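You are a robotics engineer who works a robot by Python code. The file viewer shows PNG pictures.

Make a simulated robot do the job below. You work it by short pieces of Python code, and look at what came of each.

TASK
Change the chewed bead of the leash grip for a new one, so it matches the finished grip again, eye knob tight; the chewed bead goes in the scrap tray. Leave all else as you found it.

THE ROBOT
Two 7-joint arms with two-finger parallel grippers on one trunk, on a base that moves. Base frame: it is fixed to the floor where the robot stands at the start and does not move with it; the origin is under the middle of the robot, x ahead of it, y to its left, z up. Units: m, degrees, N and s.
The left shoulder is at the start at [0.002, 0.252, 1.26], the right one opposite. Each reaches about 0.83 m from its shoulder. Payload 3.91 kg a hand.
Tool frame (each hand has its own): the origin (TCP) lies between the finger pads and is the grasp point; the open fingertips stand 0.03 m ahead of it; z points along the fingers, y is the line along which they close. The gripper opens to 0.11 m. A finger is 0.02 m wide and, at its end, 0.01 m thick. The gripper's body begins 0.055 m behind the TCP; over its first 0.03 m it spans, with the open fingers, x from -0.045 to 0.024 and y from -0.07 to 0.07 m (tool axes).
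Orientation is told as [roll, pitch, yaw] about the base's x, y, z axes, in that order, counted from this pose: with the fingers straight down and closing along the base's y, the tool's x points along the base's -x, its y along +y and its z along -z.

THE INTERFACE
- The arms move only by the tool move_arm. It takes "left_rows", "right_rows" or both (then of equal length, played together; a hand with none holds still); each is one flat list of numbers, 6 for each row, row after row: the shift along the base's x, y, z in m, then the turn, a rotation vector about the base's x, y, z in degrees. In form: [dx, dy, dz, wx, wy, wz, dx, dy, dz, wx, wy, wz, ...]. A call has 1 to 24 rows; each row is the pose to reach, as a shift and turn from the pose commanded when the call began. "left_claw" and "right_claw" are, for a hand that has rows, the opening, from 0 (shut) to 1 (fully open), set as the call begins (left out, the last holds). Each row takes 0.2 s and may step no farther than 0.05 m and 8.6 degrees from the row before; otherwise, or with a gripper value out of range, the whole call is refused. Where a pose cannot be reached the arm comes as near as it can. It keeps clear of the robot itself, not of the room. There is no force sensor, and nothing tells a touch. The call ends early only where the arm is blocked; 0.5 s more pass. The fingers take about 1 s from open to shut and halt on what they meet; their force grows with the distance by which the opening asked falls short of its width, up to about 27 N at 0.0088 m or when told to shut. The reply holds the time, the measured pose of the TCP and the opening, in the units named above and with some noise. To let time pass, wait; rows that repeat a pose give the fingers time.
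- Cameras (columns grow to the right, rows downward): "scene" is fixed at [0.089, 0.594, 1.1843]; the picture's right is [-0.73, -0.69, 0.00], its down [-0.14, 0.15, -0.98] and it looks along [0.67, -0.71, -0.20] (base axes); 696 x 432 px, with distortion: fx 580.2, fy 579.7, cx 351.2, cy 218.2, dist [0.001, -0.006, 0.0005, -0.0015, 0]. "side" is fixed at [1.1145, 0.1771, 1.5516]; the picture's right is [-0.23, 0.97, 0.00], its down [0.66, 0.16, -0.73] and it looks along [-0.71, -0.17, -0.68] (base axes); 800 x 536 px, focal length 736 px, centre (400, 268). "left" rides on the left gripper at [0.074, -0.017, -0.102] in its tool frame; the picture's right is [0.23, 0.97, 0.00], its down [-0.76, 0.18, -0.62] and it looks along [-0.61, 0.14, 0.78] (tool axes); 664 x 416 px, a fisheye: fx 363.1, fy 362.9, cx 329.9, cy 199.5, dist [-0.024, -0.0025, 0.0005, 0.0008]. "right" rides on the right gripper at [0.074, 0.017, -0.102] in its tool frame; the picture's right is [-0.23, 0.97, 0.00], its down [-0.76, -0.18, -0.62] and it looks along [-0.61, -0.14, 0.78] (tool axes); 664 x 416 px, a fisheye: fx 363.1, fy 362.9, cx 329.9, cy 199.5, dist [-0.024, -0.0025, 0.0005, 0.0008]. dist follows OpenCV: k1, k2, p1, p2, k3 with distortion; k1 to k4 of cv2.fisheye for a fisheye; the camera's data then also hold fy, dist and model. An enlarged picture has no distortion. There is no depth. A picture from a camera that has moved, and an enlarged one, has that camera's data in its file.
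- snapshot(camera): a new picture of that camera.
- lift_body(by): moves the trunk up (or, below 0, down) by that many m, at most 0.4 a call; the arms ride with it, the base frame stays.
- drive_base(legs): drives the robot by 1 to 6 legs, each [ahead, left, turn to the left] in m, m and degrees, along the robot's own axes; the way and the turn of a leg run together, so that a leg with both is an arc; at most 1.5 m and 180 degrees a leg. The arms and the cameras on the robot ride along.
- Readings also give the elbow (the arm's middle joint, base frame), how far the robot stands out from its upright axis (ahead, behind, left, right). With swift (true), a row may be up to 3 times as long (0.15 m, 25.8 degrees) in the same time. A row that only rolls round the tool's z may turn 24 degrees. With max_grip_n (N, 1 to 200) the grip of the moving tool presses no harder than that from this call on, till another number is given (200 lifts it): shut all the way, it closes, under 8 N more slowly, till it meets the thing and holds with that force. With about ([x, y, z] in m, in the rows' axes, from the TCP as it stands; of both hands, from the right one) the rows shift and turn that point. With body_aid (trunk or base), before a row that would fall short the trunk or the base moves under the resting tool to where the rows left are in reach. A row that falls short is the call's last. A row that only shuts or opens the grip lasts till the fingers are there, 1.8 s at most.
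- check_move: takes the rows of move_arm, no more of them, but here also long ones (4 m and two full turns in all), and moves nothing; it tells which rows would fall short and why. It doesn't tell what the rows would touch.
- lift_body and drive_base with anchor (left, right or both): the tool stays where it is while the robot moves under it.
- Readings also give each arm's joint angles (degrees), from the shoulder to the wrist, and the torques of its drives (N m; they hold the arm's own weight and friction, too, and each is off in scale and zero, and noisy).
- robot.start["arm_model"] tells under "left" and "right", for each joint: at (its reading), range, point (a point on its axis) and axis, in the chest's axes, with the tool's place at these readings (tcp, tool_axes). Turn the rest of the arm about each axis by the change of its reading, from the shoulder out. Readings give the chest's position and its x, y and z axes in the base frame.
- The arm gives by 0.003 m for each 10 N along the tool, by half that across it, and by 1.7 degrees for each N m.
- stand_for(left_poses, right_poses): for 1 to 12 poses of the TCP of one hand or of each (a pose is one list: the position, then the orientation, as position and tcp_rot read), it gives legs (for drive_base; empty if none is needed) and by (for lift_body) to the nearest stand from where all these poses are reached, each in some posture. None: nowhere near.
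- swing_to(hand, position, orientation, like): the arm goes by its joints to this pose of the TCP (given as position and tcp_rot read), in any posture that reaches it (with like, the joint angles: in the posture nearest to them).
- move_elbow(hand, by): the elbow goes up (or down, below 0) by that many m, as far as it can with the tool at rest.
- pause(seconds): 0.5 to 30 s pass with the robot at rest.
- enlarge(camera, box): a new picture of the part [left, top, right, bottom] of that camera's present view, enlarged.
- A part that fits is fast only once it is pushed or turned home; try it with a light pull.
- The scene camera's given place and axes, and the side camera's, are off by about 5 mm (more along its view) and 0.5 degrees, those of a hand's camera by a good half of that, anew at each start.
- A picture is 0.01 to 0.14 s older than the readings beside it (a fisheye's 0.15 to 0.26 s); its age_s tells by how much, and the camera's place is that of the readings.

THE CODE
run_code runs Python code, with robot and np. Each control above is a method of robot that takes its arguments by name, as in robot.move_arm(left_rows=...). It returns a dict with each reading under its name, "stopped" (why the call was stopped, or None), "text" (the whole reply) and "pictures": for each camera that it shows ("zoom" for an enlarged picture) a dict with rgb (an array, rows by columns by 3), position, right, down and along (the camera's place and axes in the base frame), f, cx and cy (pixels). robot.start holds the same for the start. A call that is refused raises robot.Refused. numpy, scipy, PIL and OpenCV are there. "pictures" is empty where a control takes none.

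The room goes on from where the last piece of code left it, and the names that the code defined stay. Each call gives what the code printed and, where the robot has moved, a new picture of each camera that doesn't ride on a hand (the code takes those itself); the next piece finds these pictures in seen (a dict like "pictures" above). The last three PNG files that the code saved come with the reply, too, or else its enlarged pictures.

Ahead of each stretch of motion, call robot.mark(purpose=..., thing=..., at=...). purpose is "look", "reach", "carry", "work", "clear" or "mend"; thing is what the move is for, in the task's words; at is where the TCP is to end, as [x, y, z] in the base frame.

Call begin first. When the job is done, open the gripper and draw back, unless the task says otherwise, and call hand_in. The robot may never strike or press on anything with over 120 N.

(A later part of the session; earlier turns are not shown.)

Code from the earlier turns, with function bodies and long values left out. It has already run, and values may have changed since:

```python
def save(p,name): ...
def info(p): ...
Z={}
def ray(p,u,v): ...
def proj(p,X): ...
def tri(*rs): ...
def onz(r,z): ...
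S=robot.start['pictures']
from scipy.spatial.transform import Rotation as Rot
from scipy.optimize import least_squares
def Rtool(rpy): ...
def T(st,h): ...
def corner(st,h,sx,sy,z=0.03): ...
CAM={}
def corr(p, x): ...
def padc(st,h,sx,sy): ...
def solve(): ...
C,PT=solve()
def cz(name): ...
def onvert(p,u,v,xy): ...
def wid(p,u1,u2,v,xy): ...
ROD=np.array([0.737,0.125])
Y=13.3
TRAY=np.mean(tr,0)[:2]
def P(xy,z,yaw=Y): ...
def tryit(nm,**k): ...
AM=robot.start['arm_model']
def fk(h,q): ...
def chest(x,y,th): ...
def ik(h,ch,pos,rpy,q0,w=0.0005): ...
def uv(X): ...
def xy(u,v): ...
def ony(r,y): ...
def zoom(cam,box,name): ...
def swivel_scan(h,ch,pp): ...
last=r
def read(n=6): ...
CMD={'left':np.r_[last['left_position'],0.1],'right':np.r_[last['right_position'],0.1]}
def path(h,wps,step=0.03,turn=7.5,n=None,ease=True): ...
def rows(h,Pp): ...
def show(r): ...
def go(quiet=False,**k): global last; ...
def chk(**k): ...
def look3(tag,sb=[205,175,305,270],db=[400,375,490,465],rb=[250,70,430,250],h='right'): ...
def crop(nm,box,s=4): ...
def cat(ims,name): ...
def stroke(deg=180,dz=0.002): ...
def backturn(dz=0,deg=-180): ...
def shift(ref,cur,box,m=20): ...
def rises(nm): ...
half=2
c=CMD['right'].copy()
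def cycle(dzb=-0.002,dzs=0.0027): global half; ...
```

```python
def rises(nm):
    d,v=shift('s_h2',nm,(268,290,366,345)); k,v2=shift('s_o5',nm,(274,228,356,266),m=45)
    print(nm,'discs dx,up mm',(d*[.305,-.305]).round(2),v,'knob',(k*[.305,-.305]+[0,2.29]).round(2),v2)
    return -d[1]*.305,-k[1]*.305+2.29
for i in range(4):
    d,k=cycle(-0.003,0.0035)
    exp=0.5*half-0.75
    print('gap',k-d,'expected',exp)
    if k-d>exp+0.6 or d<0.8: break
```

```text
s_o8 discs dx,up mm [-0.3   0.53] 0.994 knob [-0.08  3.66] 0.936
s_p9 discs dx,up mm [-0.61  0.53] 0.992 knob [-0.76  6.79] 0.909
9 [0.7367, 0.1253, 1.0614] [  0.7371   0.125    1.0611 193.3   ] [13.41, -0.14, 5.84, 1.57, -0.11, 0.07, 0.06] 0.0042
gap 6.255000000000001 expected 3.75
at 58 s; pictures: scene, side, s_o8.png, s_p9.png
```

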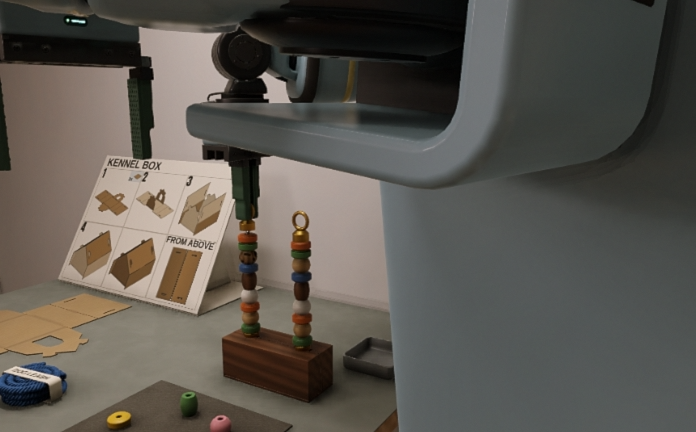

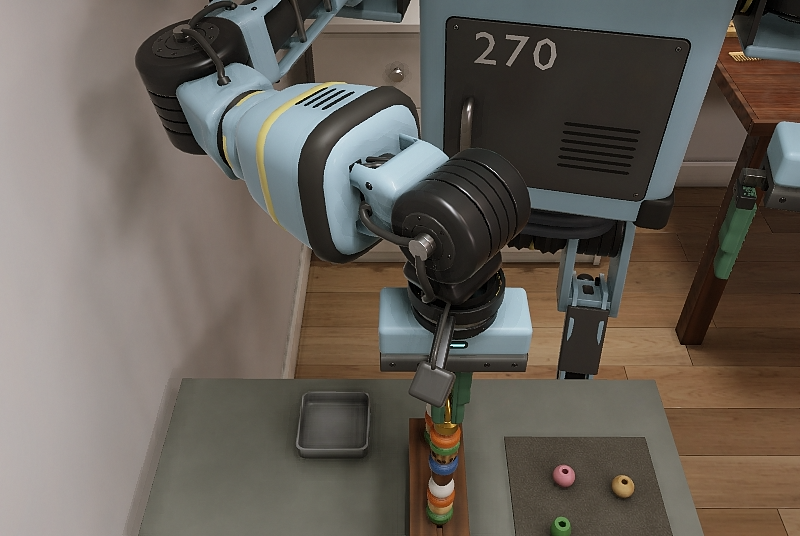

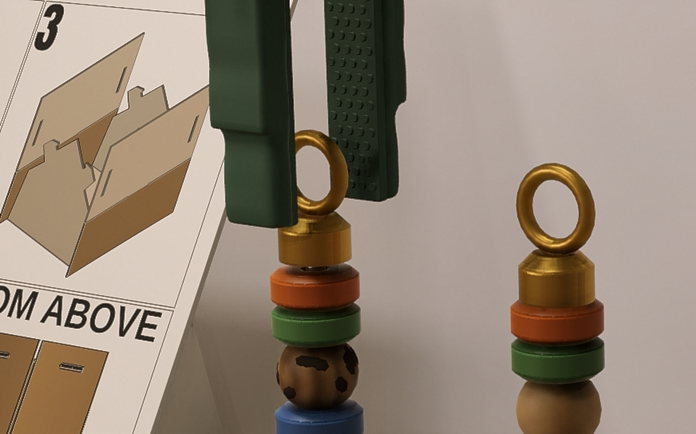

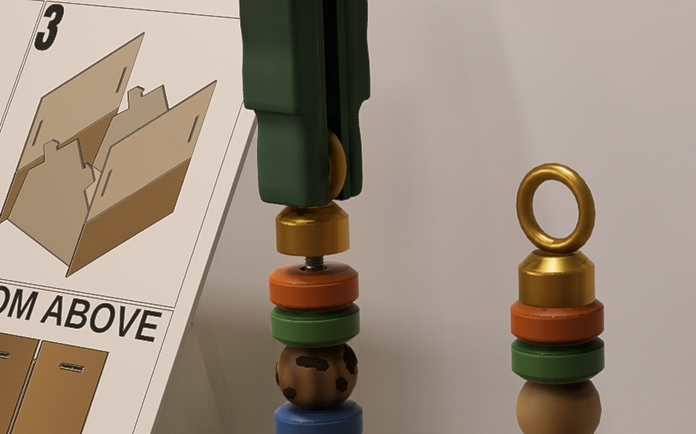

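```python
p=cz('s_p9'); print('knob bottom',wid(p,276,350,249,ROD))
print('table',onvert(cz('s_block'),471,403,PT['b1']))
KS=xy(0.75,-0.16); print(KS)
robot.mark(purpose='carry',thing='eye knob',at=[float(KS[0]),float(KS[1]),0.847])
c=CMD['right'].copy()
go(right=[c+[0,0,z,0] for z in (0.006,0.015,0.024)])
zoom('scene',[205,175,305,270],'s_k1'); rises('s_k1')
zoom('scene',[228,205,268,250],'s_k1z')
zoom('side',[400,375,490,465],'d_k1')
```

```text
knob bottom (np.float64(0.02211412847756851), array([0.7372, 0.1255, 1.0152]))
table [0.6142 0.127  0.801 ]
[0.7667 0.0168]
t 58.9 stopped None
left [0.6175, 0.3906, 1.1663] [0.0, 0.0, 0.1] w 0.11 cmd [0.6175 0.3905 1.1661 0.1   ] 
   q [101.6, 49.6, -77.9, 117.4, 100.1, -102.4, 69.1] tq [14.46, -0.31, 6.51, -1.21, 0.02, 0.1, 0.02] elb uv [0.621 0.531 1.285]
right [0.7356, 0.1258, 1.0854] [0.1, 0.0, -166.7] w 0.0042 cmd [  0.7371   0.125    1.0851 193.3   ] 
   q [93.0, 15.1, -81.3, 80.0, 84.8, -96.9, -128.8] tq [14.22, 0.22, 5.94, 1.14, 0.06, -0.15, -0.05] elb uv [ 0.533 -0.268  1.243]
chest [0.2267, 0.1737, 1.2613]
s_k1 discs dx,up mm [-0.46  0.61] 0.992 knob [  3.13 -10.98] 0.597
at 59 s; pictures: scene, side, s_k1.png, s_k1z.png, d_k1.png
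```

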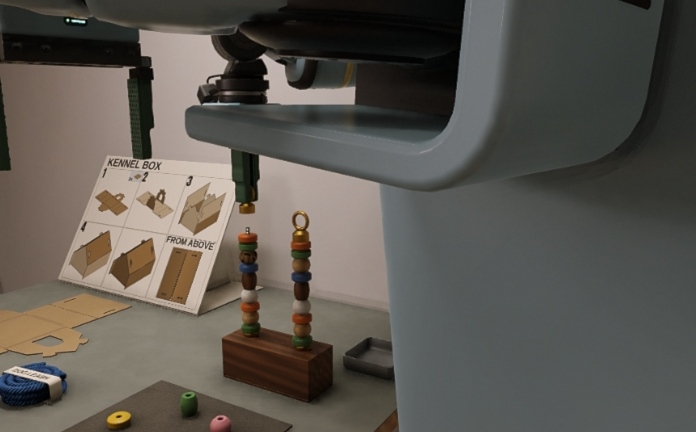

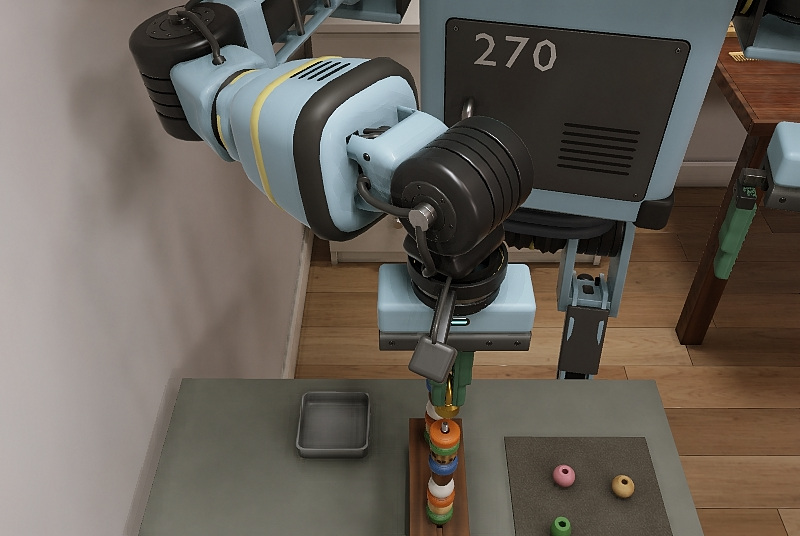

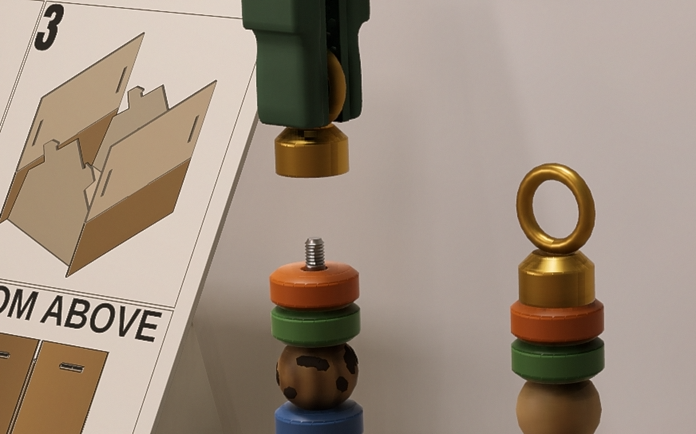

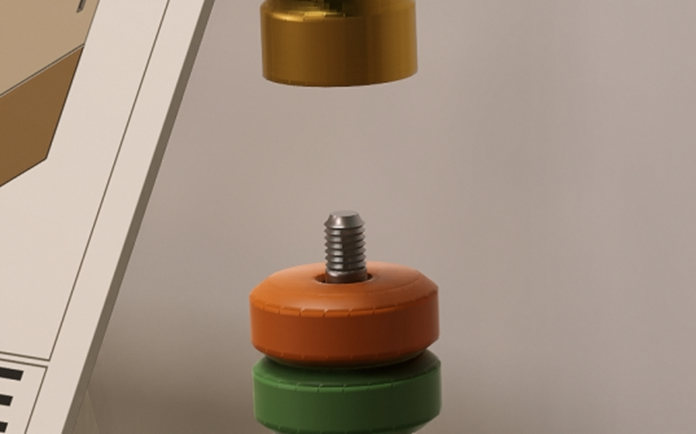

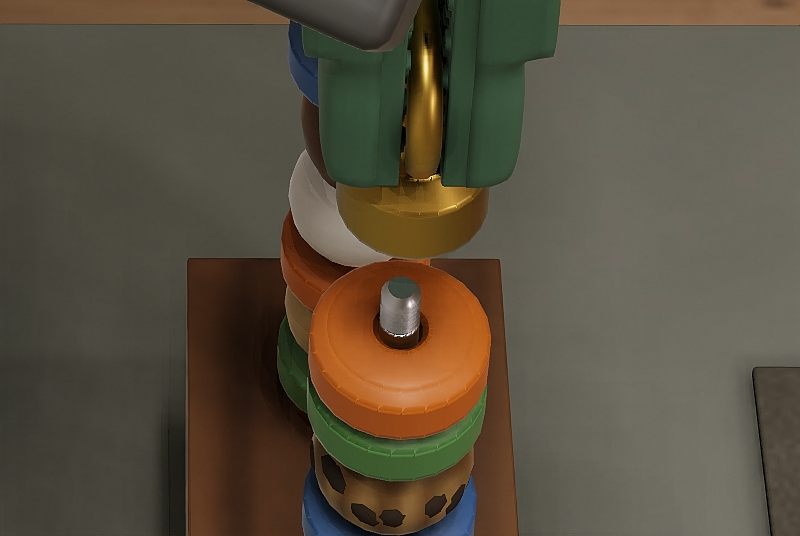

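```python
TIP,e=tri(ray(cz('s_k1z'),344,213),ray(cz('d_k1'),401,287)); print('tip',TIP,e)
p=cz('s_k1z')
for nm,u1,u2,v in (('or',250,439,300),('or',251,440,335),('gr',253,441,373),('gr',255,442,408),('rod',325,366,245),('knob',262,417,74)): print(nm,wid(p,u1,u2,v,TIP))
print(onvert(p,346,276,TIP))
def chnow(): return np.array(last['chest position']),np.array(last['chest axes']).T
def ikel(h,ch,pos,rpy,q0,elb):
    cp,cR=ch; Rt=Rtool(rpy); rg=np.array(AM[h]['range'])
    def f(q):
        p,R,pts=fk(h,q)
        return np.r_[(cp+cR@p-pos)*100,Rot.from_matrix(Rt.T@cR@R).as_rotvec()*20,(q[2]-elb)*0.1]
    s=least_squares(f,q0); p,R,pts=fk(h,s.x)
    return s.x,np.linalg.norm(s.fun[:6]),cp+cR@pts[3]
rg=np.array(AM['right']['range']); mid=rg.mean(1); hf=(rg[:,1]-rg[:,0])/2
def scan(pos,yaw,q0,h='right'):
    out=[];q=np.array(q0,float)
    for j3 in np.arange(-100,-9,3.):
        q,e,el=ikel(h,chnow(),np.array(pos),[0,0,yaw],q,j3); out.append((q.copy(),e,el))
    return out
for pos,yaw,q0,obs in (([0.737,0.125,1.054],13.3,[83,14,-72,80,74,-101,49],-72.2),([0.737,0.125,1.054],193.3,[90,15,-82,80,82,-95,-129],-82),([0.737,0.125,1.085],193.3,[93,15,-82,80,82,-95,-129],-81.3),([0.737,0.125,1.09],13.3,[83,14,-72,80,74,-101,49],-67.2)):
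    o=scan(pos,yaw,q0)
    print(obs,[(pw,round(min(o,key=lambda t:np.sum(np.abs((t[0]-mid)/hf)**pw))[0][2])) for pw in (2,3,4,6,8)])
r=robot.check_move(right_rows=[0,0,0.001,0,0,0]); print({k:v for k,v in r.items() if k!='pictures'})
```

```text
tip [0.7371 0.1251 1.0187] [7.167747339186343e-05, 7.167747339210549e-05]
or (np.float64(0.026839822041677053), array([0.7371, 0.1255, 1.0059]))
or (np.float64(0.02687484805279097), array([0.7371, 0.1255, 1.0007]))
gr (np.float64(0.026771386284003218), array([0.7371, 0.1255, 0.995 ]))
gr (np.float64(0.026664806400545343), array([0.7371, 0.1255, 0.9898]))
rod (np.float64(0.0058129414074241876), array([0.7371, 0.1251, 1.0139]))
knob (np.float64(0.02183246102407469), array([0.7369, 0.1251, 1.039 ]))
[0.7371 0.1251 1.0093]
-72.2 [(2, -67), (3, -85), (4, -91), (6, -97), (8, -100)]
-82 [(2, -73), (3, -85), (4, -91), (6, -97), (8, -100)]
-81.3 [(2, -73), (3, -85), (4, -91), (6, -97), (8, -100)]
-67.2 [(2, -67), (3, -85), (4, -91), (6, -97), (8, -100)]
{'stopped': None, 'text': 'every row is in reach', 'every row is in reach': ''}
at 59 s; pictures: scene, side
```

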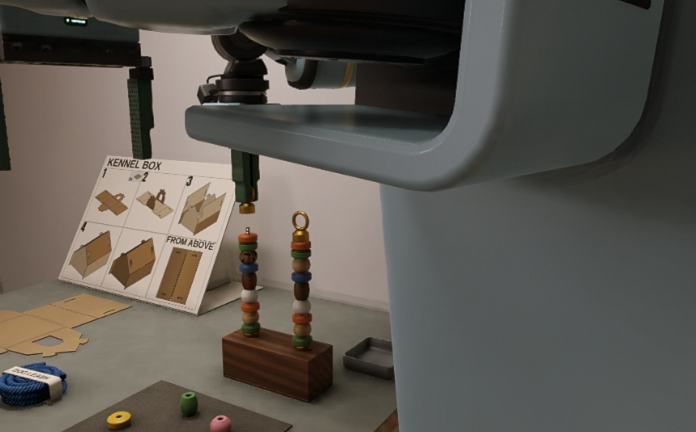

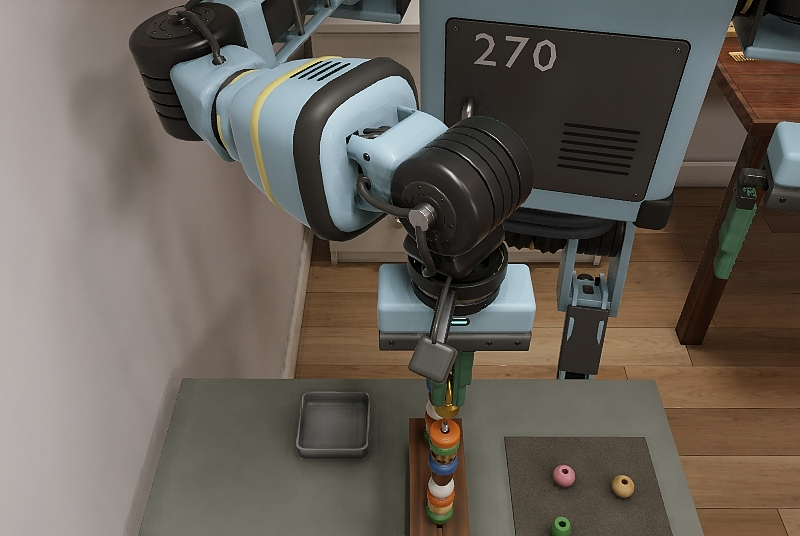

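```python
def simulate(h,q,poses,sub=6):
    cp,cR=chnow(); q=np.array(q,float); out=[]
    def cur(q):
        p,R,pts=fk(h,q); return cp+cR@p,cR@R,cp+cR@pts[3],pts
    for pos,Rt in poses:
        p0,Ra,_,_=cur(q); dr=Rot.from_matrix(Rt@Ra.T).as_rotvec()
        for s in range(1,sub+2):
            t=min(1,s/sub); pt=p0+(pos-p0)*t; Rg=Rot.from_rotvec(dr*t).as_matrix()@Ra
            p,R,el,_=cur(q); J=np.zeros((6,7))
            for i in range(7):
                d=np.zeros(7);d[i]=0.01; p2,R2,_,_=cur(q+d); J[:,i]=np.r_[p2-p,Rot.from_matrix(R2@R.T).as_rotvec()]/0.01
            q=q+np.linalg.pinv(J)@np.r_[pt-p,Rot.from_matrix(Rg@R.T).as_rotvec()]
        out.append((q.copy(),uv(cur(q)[2])))
    return out
def W(u,v,z,yaw): return np.r_[xy(u,v),z,yaw]
def simp(h,q,Pp,pr=True):
    o=simulate(h,q,[(np.array(p[:3]),Rtool([0,0,p[3]])) for p in Pp])
    if pr:
        for p,(qq,el) in zip(Pp,o): print(uv(p[:3]).round(3),round(p[3]),np.round(qq),el.round(3))
    return o[-1][0]
print(simulate('right',[84.4,12.5,-67.2,79.7,73.6,-107.0,49.0],[(np.array([.737,.125,1.054]),Rtool([0,0,13.3]))]))
Y2=193.3
Pk=path('right',[W(0.775,-0.11,1.06,Y2),W(0.785,-0.17,0.98,Y2),W(0.775,-0.205,0.90,Y2),W(0.775,-0.205,0.856,Y2)])
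q=simp('right',last['right_joint angles'],Pk)
print('back');q=simp('right',q,Pk[::-2].tolist()+[W(0.746,-0.048,1.06,Y2),W(0.746,-0.048,1.0,Y2)])
print('tray');q=simp('right',q,[W(0.746,-0.048,1.06,Y2),W(0.73,-0.13,1.04,Y2),W(0.68,-0.16,0.95,Y2),W(0.62,-0.16,0.88,Y2),W(0.62,-0.16,0.84,Y2)])
print(uv(TRAY))
```

```text
[(array([  81.3894,   13.0944,  -68.8735,   79.5216,   71.3632, -103.7524,
         48.1708]), array([ 0.5243, -0.253 ,  1.1803]))]
[ 0.755 -0.065  1.081] 193 [  93.   16.  -81.   77.   85.  -96. -132.] [ 0.527 -0.27   1.24 ]
[ 0.765 -0.084  1.074] 193 [  92.   17.  -82.   75.   84.  -96. -136.] [ 0.524 -0.275  1.237]
[ 0.773 -0.104  1.064] 193 [  92.   18.  -82.   73.   83.  -94. -139.] [ 0.521 -0.281  1.233]
[ 0.779 -0.124  1.049] 193 [  91.   20.  -83.   71.   83.  -93. -142.] [ 0.517 -0.287  1.227]
[ 0.784 -0.142  1.026] 193 [  89.   20.  -83.   69.   81.  -91. -146.] [ 0.513 -0.292  1.216]
[ 0.786 -0.16   0.998] 193 [  87.   21.  -84.   66.   80.  -88. -148.] [ 0.509 -0.296  1.204]
[ 0.784 -0.175  0.972] 193 [  84.   22.  -85.   65.   79.  -85. -150.] [ 0.504 -0.301  1.192]
[ 0.78  -0.19   0.946] 193 [  82.   24.  -86.   65.   78.  -83. -152.] [ 0.497 -0.307  1.18 ]
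[ 0.776 -0.202  0.92 ] 193 [  80.   24.  -86.   63.   78.  -80. -154.] [ 0.492 -0.308  1.169]
[ 0.775 -0.205  0.896] 193 [  78.   23.  -87.   60.   77.  -78. -155.] [ 0.491 -0.304  1.157]
[ 0.775 -0.205  0.874] 193 [  76.   22.  -87.   57.   76.  -76. -157.] [ 0.492 -0.296  1.147]
[ 0.775 -0.205  0.856] 193 [  75.   21.  -87.   55.   76.  -74. -158.] [ 0.493 -0.289  1.139]
back
[ 0.775 -0.205  0.856] 193 [  75.   21.  -87.   55.   76.  -74. -158.] [ 0.493 -0.289  1.139]
[ 0.775 -0.205  0.896] 193 [  78.   23.  -87.   60.   77.  -78. -155.] [ 0.491 -0.304  1.157]
[ 0.78  -0.19   0.946] 193 [  82.   24.  -86.   65.   78.  -83. -152.] [ 0.497 -0.307  1.18 ]
[ 0.786 -0.16   0.998] 193 [  87.   21.  -84.   66.   80.  -88. -148.] [ 0.509 -0.296  1.204]
[ 0.779 -0.124  1.049] 193 [  91.   20.  -83.   71.   83.  -93. -142.] [ 0.517 -0.287  1.227]
[ 0.765 -0.084  1.074] 193 [  92.   17.  -82.   75.   84.  -96. -136.] [ 0.524 -0.275  1.237]
[ 0.746 -0.048  1.06 ] 193 [  91.   15.  -82.   80.   83.  -95. -130.] [ 0.528 -0.265  1.228]
[ 0.746 -0.048  1.   ] 193 [  86.   15.  -85.   78.   79.  -90. -130.] [ 0.524 -0.263  1.198]
tray
[ 0.746 -0.048  1.06 ] 193 [  91.   15.  -82.   80.   83.  -95. -130.] [ 0.528 -0.265  1.228]
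[ 0.73 -0.13  1.04] 193 [  89.   27.  -83.   86.   82.  -93. -135.] [ 0.492 -0.326  1.218]
[ 0.68 -0.16  0.95] 193 [  80.   36.  -87.   96.   76.  -85. -133.] [ 0.45  -0.363  1.176]
[ 0.62 -0.16  0.88] 193 [  72.   41.  -91.  104.   67.  -78. -127.] [ 0.417 -0.38   1.145]
[ 0.62 -0.16  0.84] 193 [  69.   39.  -93.  100.   64.  -74. -129.] [ 0.417 -0.371  1.127]
[ 0.6014 -0.1673  0.    ]
at 59 s; pictures: none, as the robot has not moved
```

```python
KS=xy(0.778,-0.20)
robot.mark(purpose='carry',thing='eye knob',at=[float(KS[0]),float(KS[1]),0.846])
Pk=path('right',[W(0.778,-0.11,1.06,Y2),W(0.788,-0.168,0.98,Y2),W(0.778,-0.20,0.90,Y2),W(0.778,-0.20,0.858,Y2)],step=0.032)
Pk=np.vstack([Pk,W(0.778,-0.20,0.849,Y2),W(0.778,-0.20,0.846,Y2)])
go(right=Pk)
u_,v_=proj(corr(S['scene'],C['scene']),np.r_[KS,0.82]); print(u_,v_)
u_,v_=proj(corr(S['side'],C['side']),np.r_[KS,0.82]); print(u_,v_)
zoom('right',[250,70,430,250],'r_k2')
```

```text
t 61.8 stopped None
left [0.6175, 0.3906, 1.1661] [0.0, 0.0, 0.1] w 0.11 cmd [0.6175 0.3905 1.1661 0.1   ] 
   q [101.4, 49.6, -78.0, 117.2, 100.0, -102.3, 69.0] tq [14.84, -0.51, 5.81, -1.71, 0.05, 0.11, 0.11] elb uv [0.624 0.532 1.29 ]
right [0.8019, -0.0142, 0.8453] [0.1, -0.1, -166.8] w 0.0042 cmd [  0.8031  -0.0157   0.846  193.3   ] 
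   q [73.2, 18.8, -86.2, 52.1, 74.4, -73.4, -158.2] tq [14.59, 0.34, 4.33, 2.06, -0.18, 0.05, 0.07] elb uv [ 0.495 -0.279  1.133]
chest [0.226, 0.1737, 1.2618]
295.8277400685404 322.68476096469624
290.80414486326464 563.7617771417911
at 62 s; pictures: scene, side, r_k2.png
```

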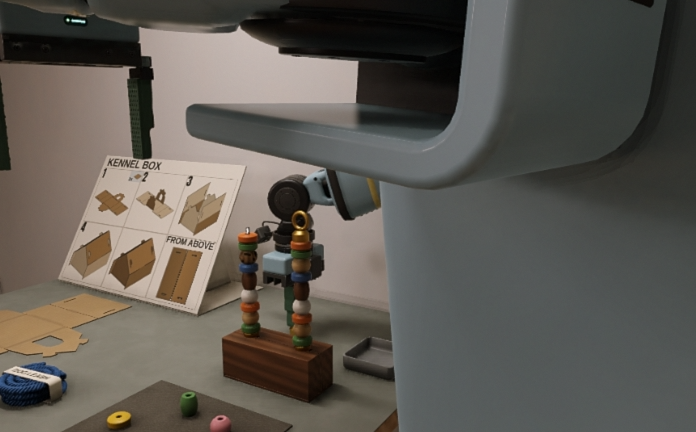

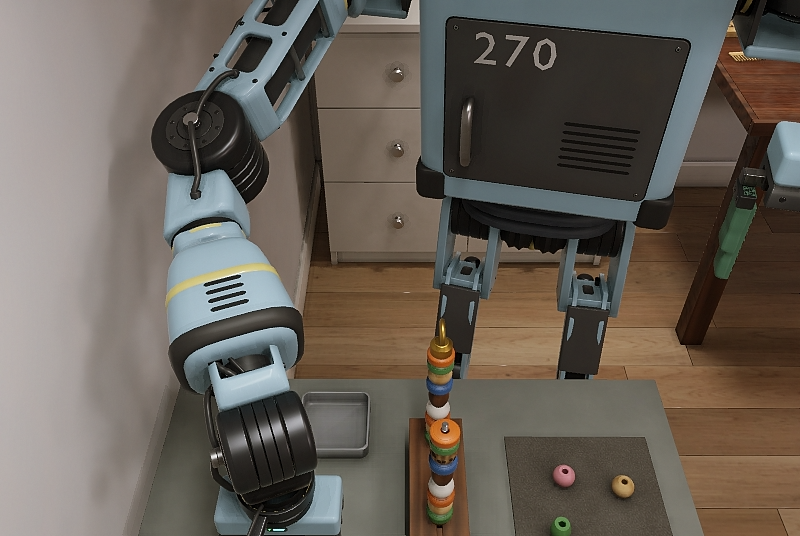

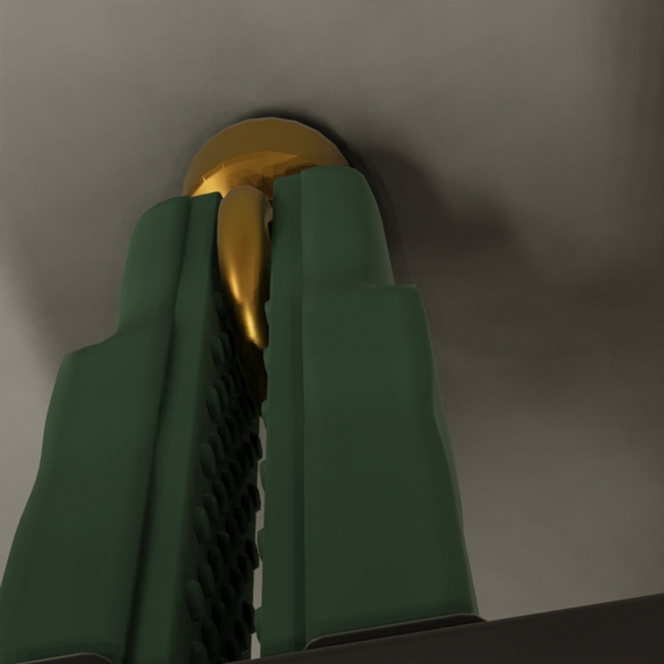

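```python
KNOB_REST=CMD['right'].copy(); KNOB_READ=np.array(last['right_position'])
c=CMD['right'].copy()
robot.mark(purpose='clear',thing='eye knob',at=[float(c[0]),float(c[1]),0.885])
go(right=[c.copy(),c+[0,0,0.012,0],c+[0,0,0.028,0],c+[0,0,0.039,0]],right_claw=0.33,quiet=True)
zoom('right',[200,20,430,250],'r_k3')
PL=path('left',[[0.70,0.27,1.125,7],[0.733,0.15,1.085,12.5],[0.7371,0.1255,1.055,Y]],step=0.033)
PL=np.vstack([PL,[0.7371,0.1255,1.036,Y],[0.7371,0.1255,1.023,Y],[0.7371,0.1255,1.018,Y]])
simp('left',last['left_joint angles'],PL); chk(left=PL)
```

```text
[0.7   0.222 1.161] 1 [ 101.   46.  -79.  114.   99. -102.   70.] [0.631 0.515 1.284]
[0.711 0.201 1.155] 2 [ 101.   42.  -80.  111.   97. -101.   71.] [0.641 0.495 1.282]
[0.721 0.177 1.148] 3 [ 100.   38.  -81.  106.   96. -100.   72.] [0.65  0.472 1.281]
[0.731 0.151 1.14 ] 5 [100.  34. -82. 102.  94. -99.  73.] [0.658 0.446 1.278]
[0.739 0.123 1.132] 6 [ 99.  29. -82.  97.  93. -98.  74.] [0.665 0.419 1.276]
[0.744 0.093 1.122] 7 [ 99.  24. -83.  92.  92. -97.  75.] [0.669 0.39  1.272]
[0.747 0.062 1.114] 9 [ 98.  18. -84.  86.  91. -96.  77.] [0.671 0.359 1.27 ]
[0.748 0.03  1.106] 10 [ 98.  13. -85.  80.  90. -95.  78.] [0.669 0.327 1.267]
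[0.749 0.002 1.097] 12 [ 97.   8. -85.  75.  89. -94.  78.] [0.666 0.298 1.263]
[ 0.748 -0.021  1.086] 12 [ 97.   4. -86.  70.  88. -93.  78.] [0.661 0.275 1.259]
[ 0.747 -0.036  1.071] 13 [ 95.   1. -87.  66.  87. -92.  78.] [0.656 0.258 1.251]
[ 0.746 -0.047  1.055] 13 [ 94.  -1. -88.  63.  86. -91.  78.] [0.651 0.246 1.243]
[ 0.746 -0.047  1.036] 13 [ 92.  -1. -89.  63.  85. -89.  78.] [0.651 0.246 1.233]
[ 0.746 -0.047  1.023] 13 [ 91.  -1. -89.  63.  85. -88.  77.] [0.65  0.245 1.227]
[ 0.746 -0.047  1.018] 13 [ 91.  -1. -90.  63.  84. -88.  77.] [0.649 0.245 1.224]
every row is in reach
at 63 s; pictures: scene, side, r_k3.png
```

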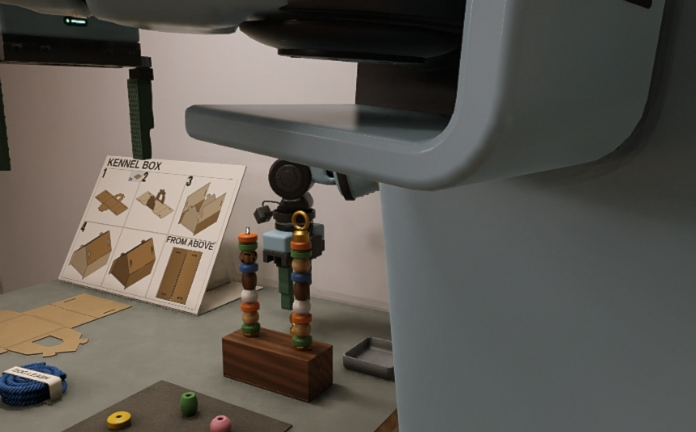

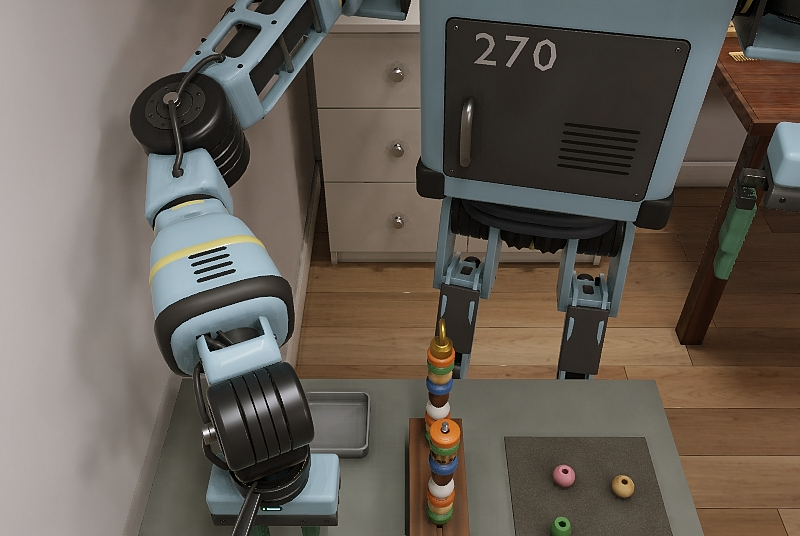

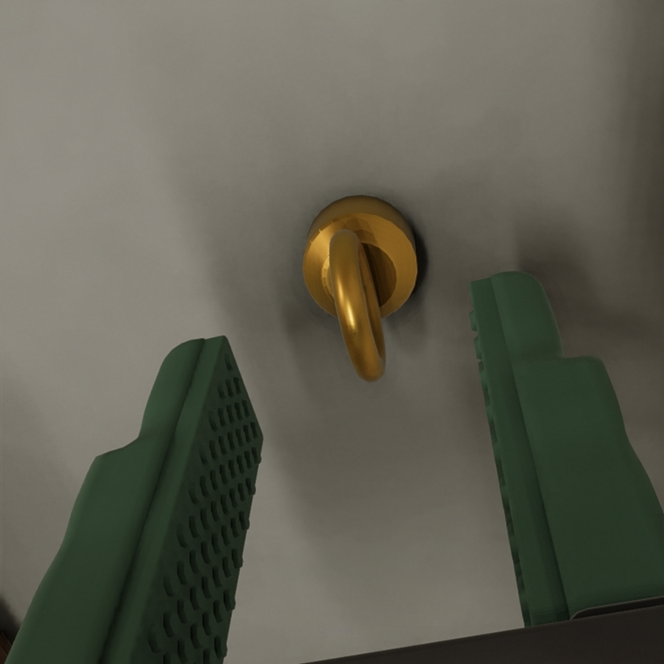

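```python
robot.mark(purpose='reach',thing='orange and green beads above the chewed bead',at=[0.7371,0.1255,1.018])
go(left=PL,left_claw=0.38)
look3('L1',sb=[215,200,291,267],db=[400,390,490,480],rb=[235,70,415,250],h='left')
```

```text
t 66.8 stopped None
left [0.7362, 0.1248, 1.0171] [-0.1, 0.1, 13.2] w 0.0414 cmd [ 0.7371  0.1255  1.018  13.3   ] 
   q [89.7, -1.2, -88.5, 62.9, 83.2, -88.2, 77.2] tq [20.04, -0.48, 5.99, 0.65, 0.03, 0.13, 0.01] elb uv [0.65  0.245 1.223]
right [0.8019, -0.0155, 0.885] [0.1, 0.0, -166.7] w 0.0361 cmd [  0.8031  -0.0157   0.885  193.3   ] 
   q [76.8, 21.7, -87.2, 58.2, 76.5, -76.5, -155.4] tq [14.02, 0.37, 4.57, 1.58, -0.03, -0.03, -0.02] elb uv [ 0.496 -0.293  1.154]
chest [0.2261, 0.1736, 1.2628]
s_L1 [(-1, -1, [350.0, 292.0]), (-1, 1, [220.0, 334.0]), (1, -1, [420.0, 303.0]), (1, 1, [293.0, 346.0])] [310.0916 101.3958]
d_L1 [(-1, -1, [254.0, 372.0]), (-1, 1, [536.0, 373.0]), (1, -1, [252.0, 260.0]), (1, 1, [527.0, 260.0])] [405.5329 133.037 ]
l_L1 [(-1, -1, [138.0, 278.0]), (-1, 1, [468.0, 345.0]), (1, -1, [160.0, 126.0]), (1, 1, [517.0, 204.0])] [313.5147 500.5088]
at 67 s; pictures: scene, side, s_L1.png, d_L1.png, l_L1.png
```

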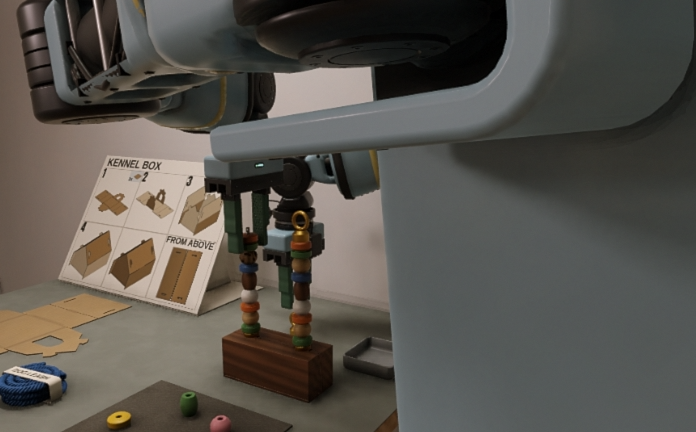

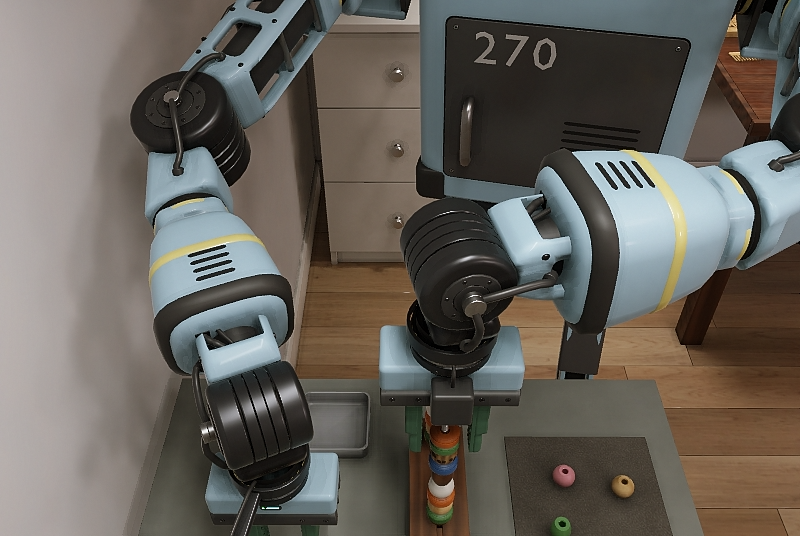

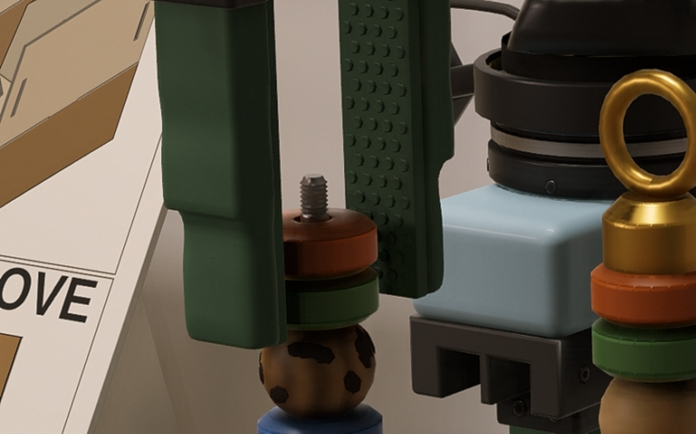

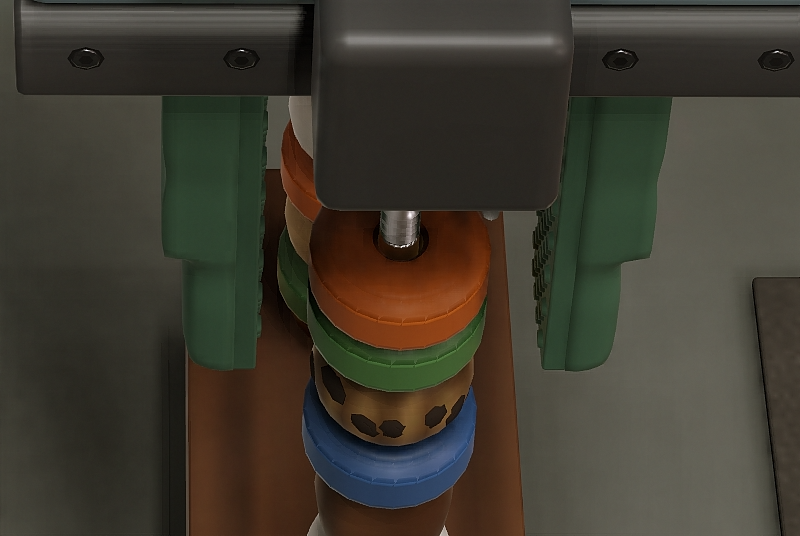

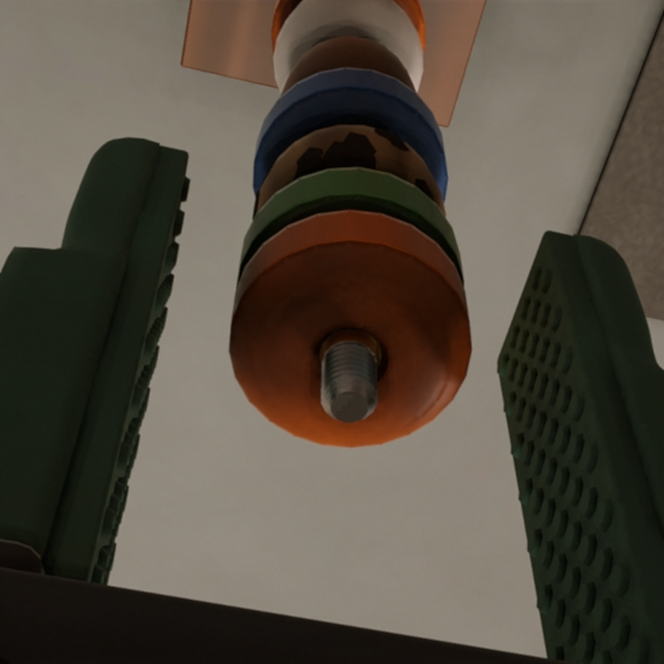

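```python
def camT(p):
    B=np.array([p['right'],p['down'],p['along']],float).T; u,_,vt=np.linalg.svd(B); return np.array(p['position']),u@vt
MOUNT={}
for h in ('left','right'):
    cpos,B=camT(S[h]); p,R=T(robot.start,h); MOUNT[h]=(R.T@(cpos-p),R.T@B); print(h,MOUNT[h][0])
def tcp_from(nm):
    h=CAM[nm]; cpos,B=camT(Z[nm]); R=B@MOUNT[h][1].T; return cpos-R@MOUNT[h][0],R
print(tcp_from('l_L1'))
robot.mark(purpose='carry',thing='orange and green beads: off the rod',at=[0.70,0.43,1.09])
c=CMD['left'].copy(); DISC_POSE=c.copy()
go(left=[c.copy()],left_claw=0.0,max_grip_n=20)
look3('L2',sb=[215,200,291,267],db=[400,390,490,480],rb=[235,70,415,250],h='left')
print(tcp_from('l_L2'))
```

```text
left [ 0.0741 -0.019  -0.1024]
right [ 0.0746  0.0166 -0.1035]
(array([0.7372, 0.129 , 1.0176]), array([[-0.9733, -0.2294, -0.0036],
       [-0.2294,  0.9733, -0.0007],
       [ 0.0036,  0.0001, -1.    ]]))
t 68.3 stopped None
left [0.7362, 0.1249, 1.017] [-0.1, 0.1, 13.2] w 0.026 cmd [ 0.7371  0.1255  1.018  13.3   ] 
   q [89.7, -1.2, -88.5, 63.0, 83.2, -88.2, 77.2] tq [20.84, -0.97, 6.62, -0.03, -0.03, -0.03, 0.07] elb uv [0.65  0.245 1.223]
right [0.8018, -0.0155, 0.8848] [0.1, 0.0, -166.7] w 0.0361 cmd [  0.8031  -0.0157   0.885  193.3   ] 
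   q [76.8, 21.7, -87.2, 58.2, 76.5, -76.5, -155.4] tq [14.18, 0.25, 4.72, 1.74, -0.06, 0.02, 0.04] elb uv [ 0.496 -0.293  1.154]
chest [0.2261, 0.1736, 1.2628]
s_L2 [(-1, -1, [326.0, 300.0]), (-1, 1, [244.0, 327.0]), (1, -1, [398.0, 311.0]), (1, 1, [317.0, 339.0])] [310.0916 101.3958]
d_L2 [(-1, -1, [306.0, 373.0]), (-1, 1, [485.0, 373.0]), (1, -1, [303.0, 260.0]), (1, 1, [478.0, 261.0])] [405.5329 133.037 ]
l_L2 [(-1, -1, [200.0, 291.0]), (-1, 1, [410.0, 333.0]), (1, -1, [228.0, 141.0]), (1, 1, [454.0, 191.0])] [312.2451 501.5072]
(array([0.7371, 0.1291, 1.0175]), array([[-0.9734, -0.2293, -0.0034],
       [-0.2293,  0.9734, -0.0008],
       [ 0.0035, -0.    , -1.    ]]))
at 68 s; pictures: scene, side, s_L2.png, d_L2.png, l_L2.png
```

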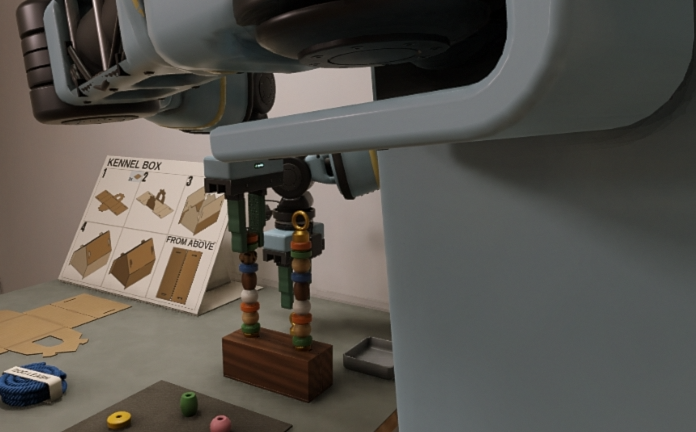

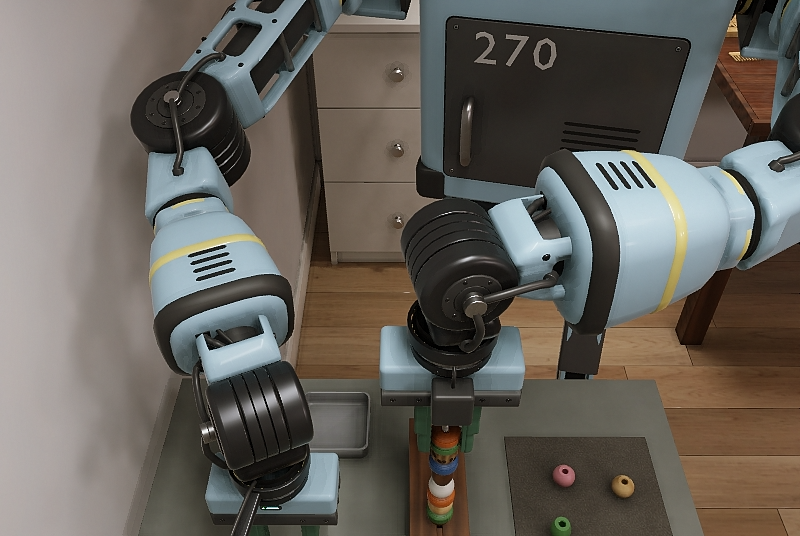

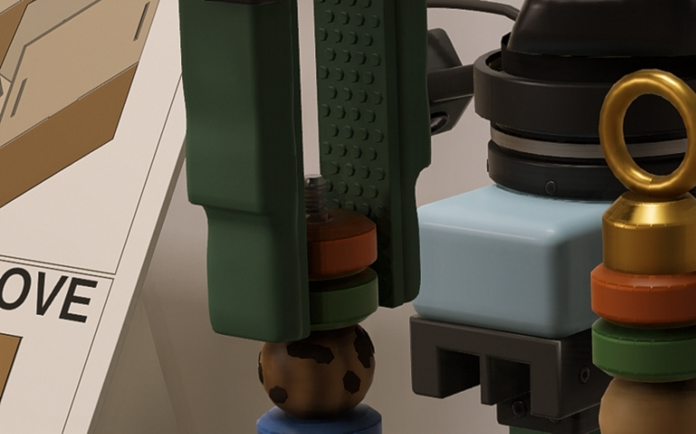

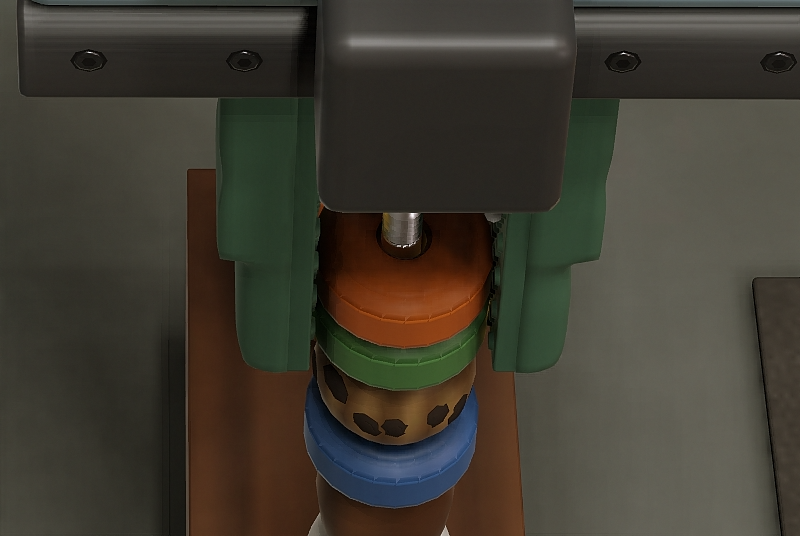

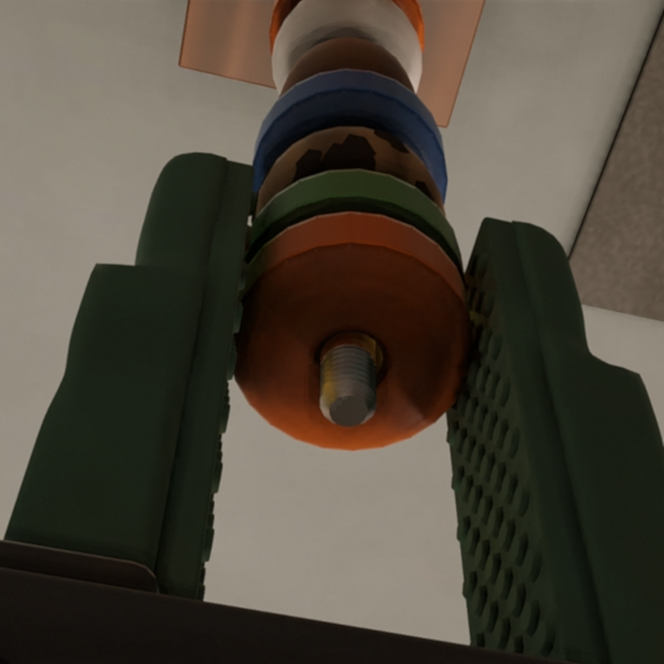

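```python
c=CMD['left'].copy()
go(left=[c+[0,0,z,0] for z in (0.004,0.012,0.022,0.033,0.044)])
SBX=[215,200,291,267]; DBX=[400,390,490,480]; LBX=[235,70,415,250]
zoom('scene',SBX,'s_L3'); zoom('side',DBX,'d_L3'); zoom('left',LBX,'l_L3')
```

```text
t 69.8 stopped None
left [0.7389, 0.1256, 1.0611] [-0.1, 0.1, 13.2] w 0.026 cmd [ 0.7371  0.1255  1.062  13.3   ] 
   q [94.0, -1.1, -87.0, 63.3, 86.3, -91.4, 77.4] tq [20.15, -1.36, 6.5, -0.12, -0.05, 0.08, 0.03] elb uv [0.652 0.246 1.245]
right [0.8018, -0.0156, 0.8848] [0.1, 0.0, -166.7] w 0.0361 cmd [  0.8031  -0.0157   0.885  193.3   ] 
   q [76.9, 21.8, -87.2, 58.3, 76.5, -76.5, -155.3] tq [14.16, 0.62, 4.77, 1.88, -0.14, -0.12, 0.08] elb uv [ 0.496 -0.293  1.154]
chest [0.2263, 0.1736, 1.2626]
at 70 s; pictures: scene, side, s_L3.png, d_L3.png, l_L3.png
```

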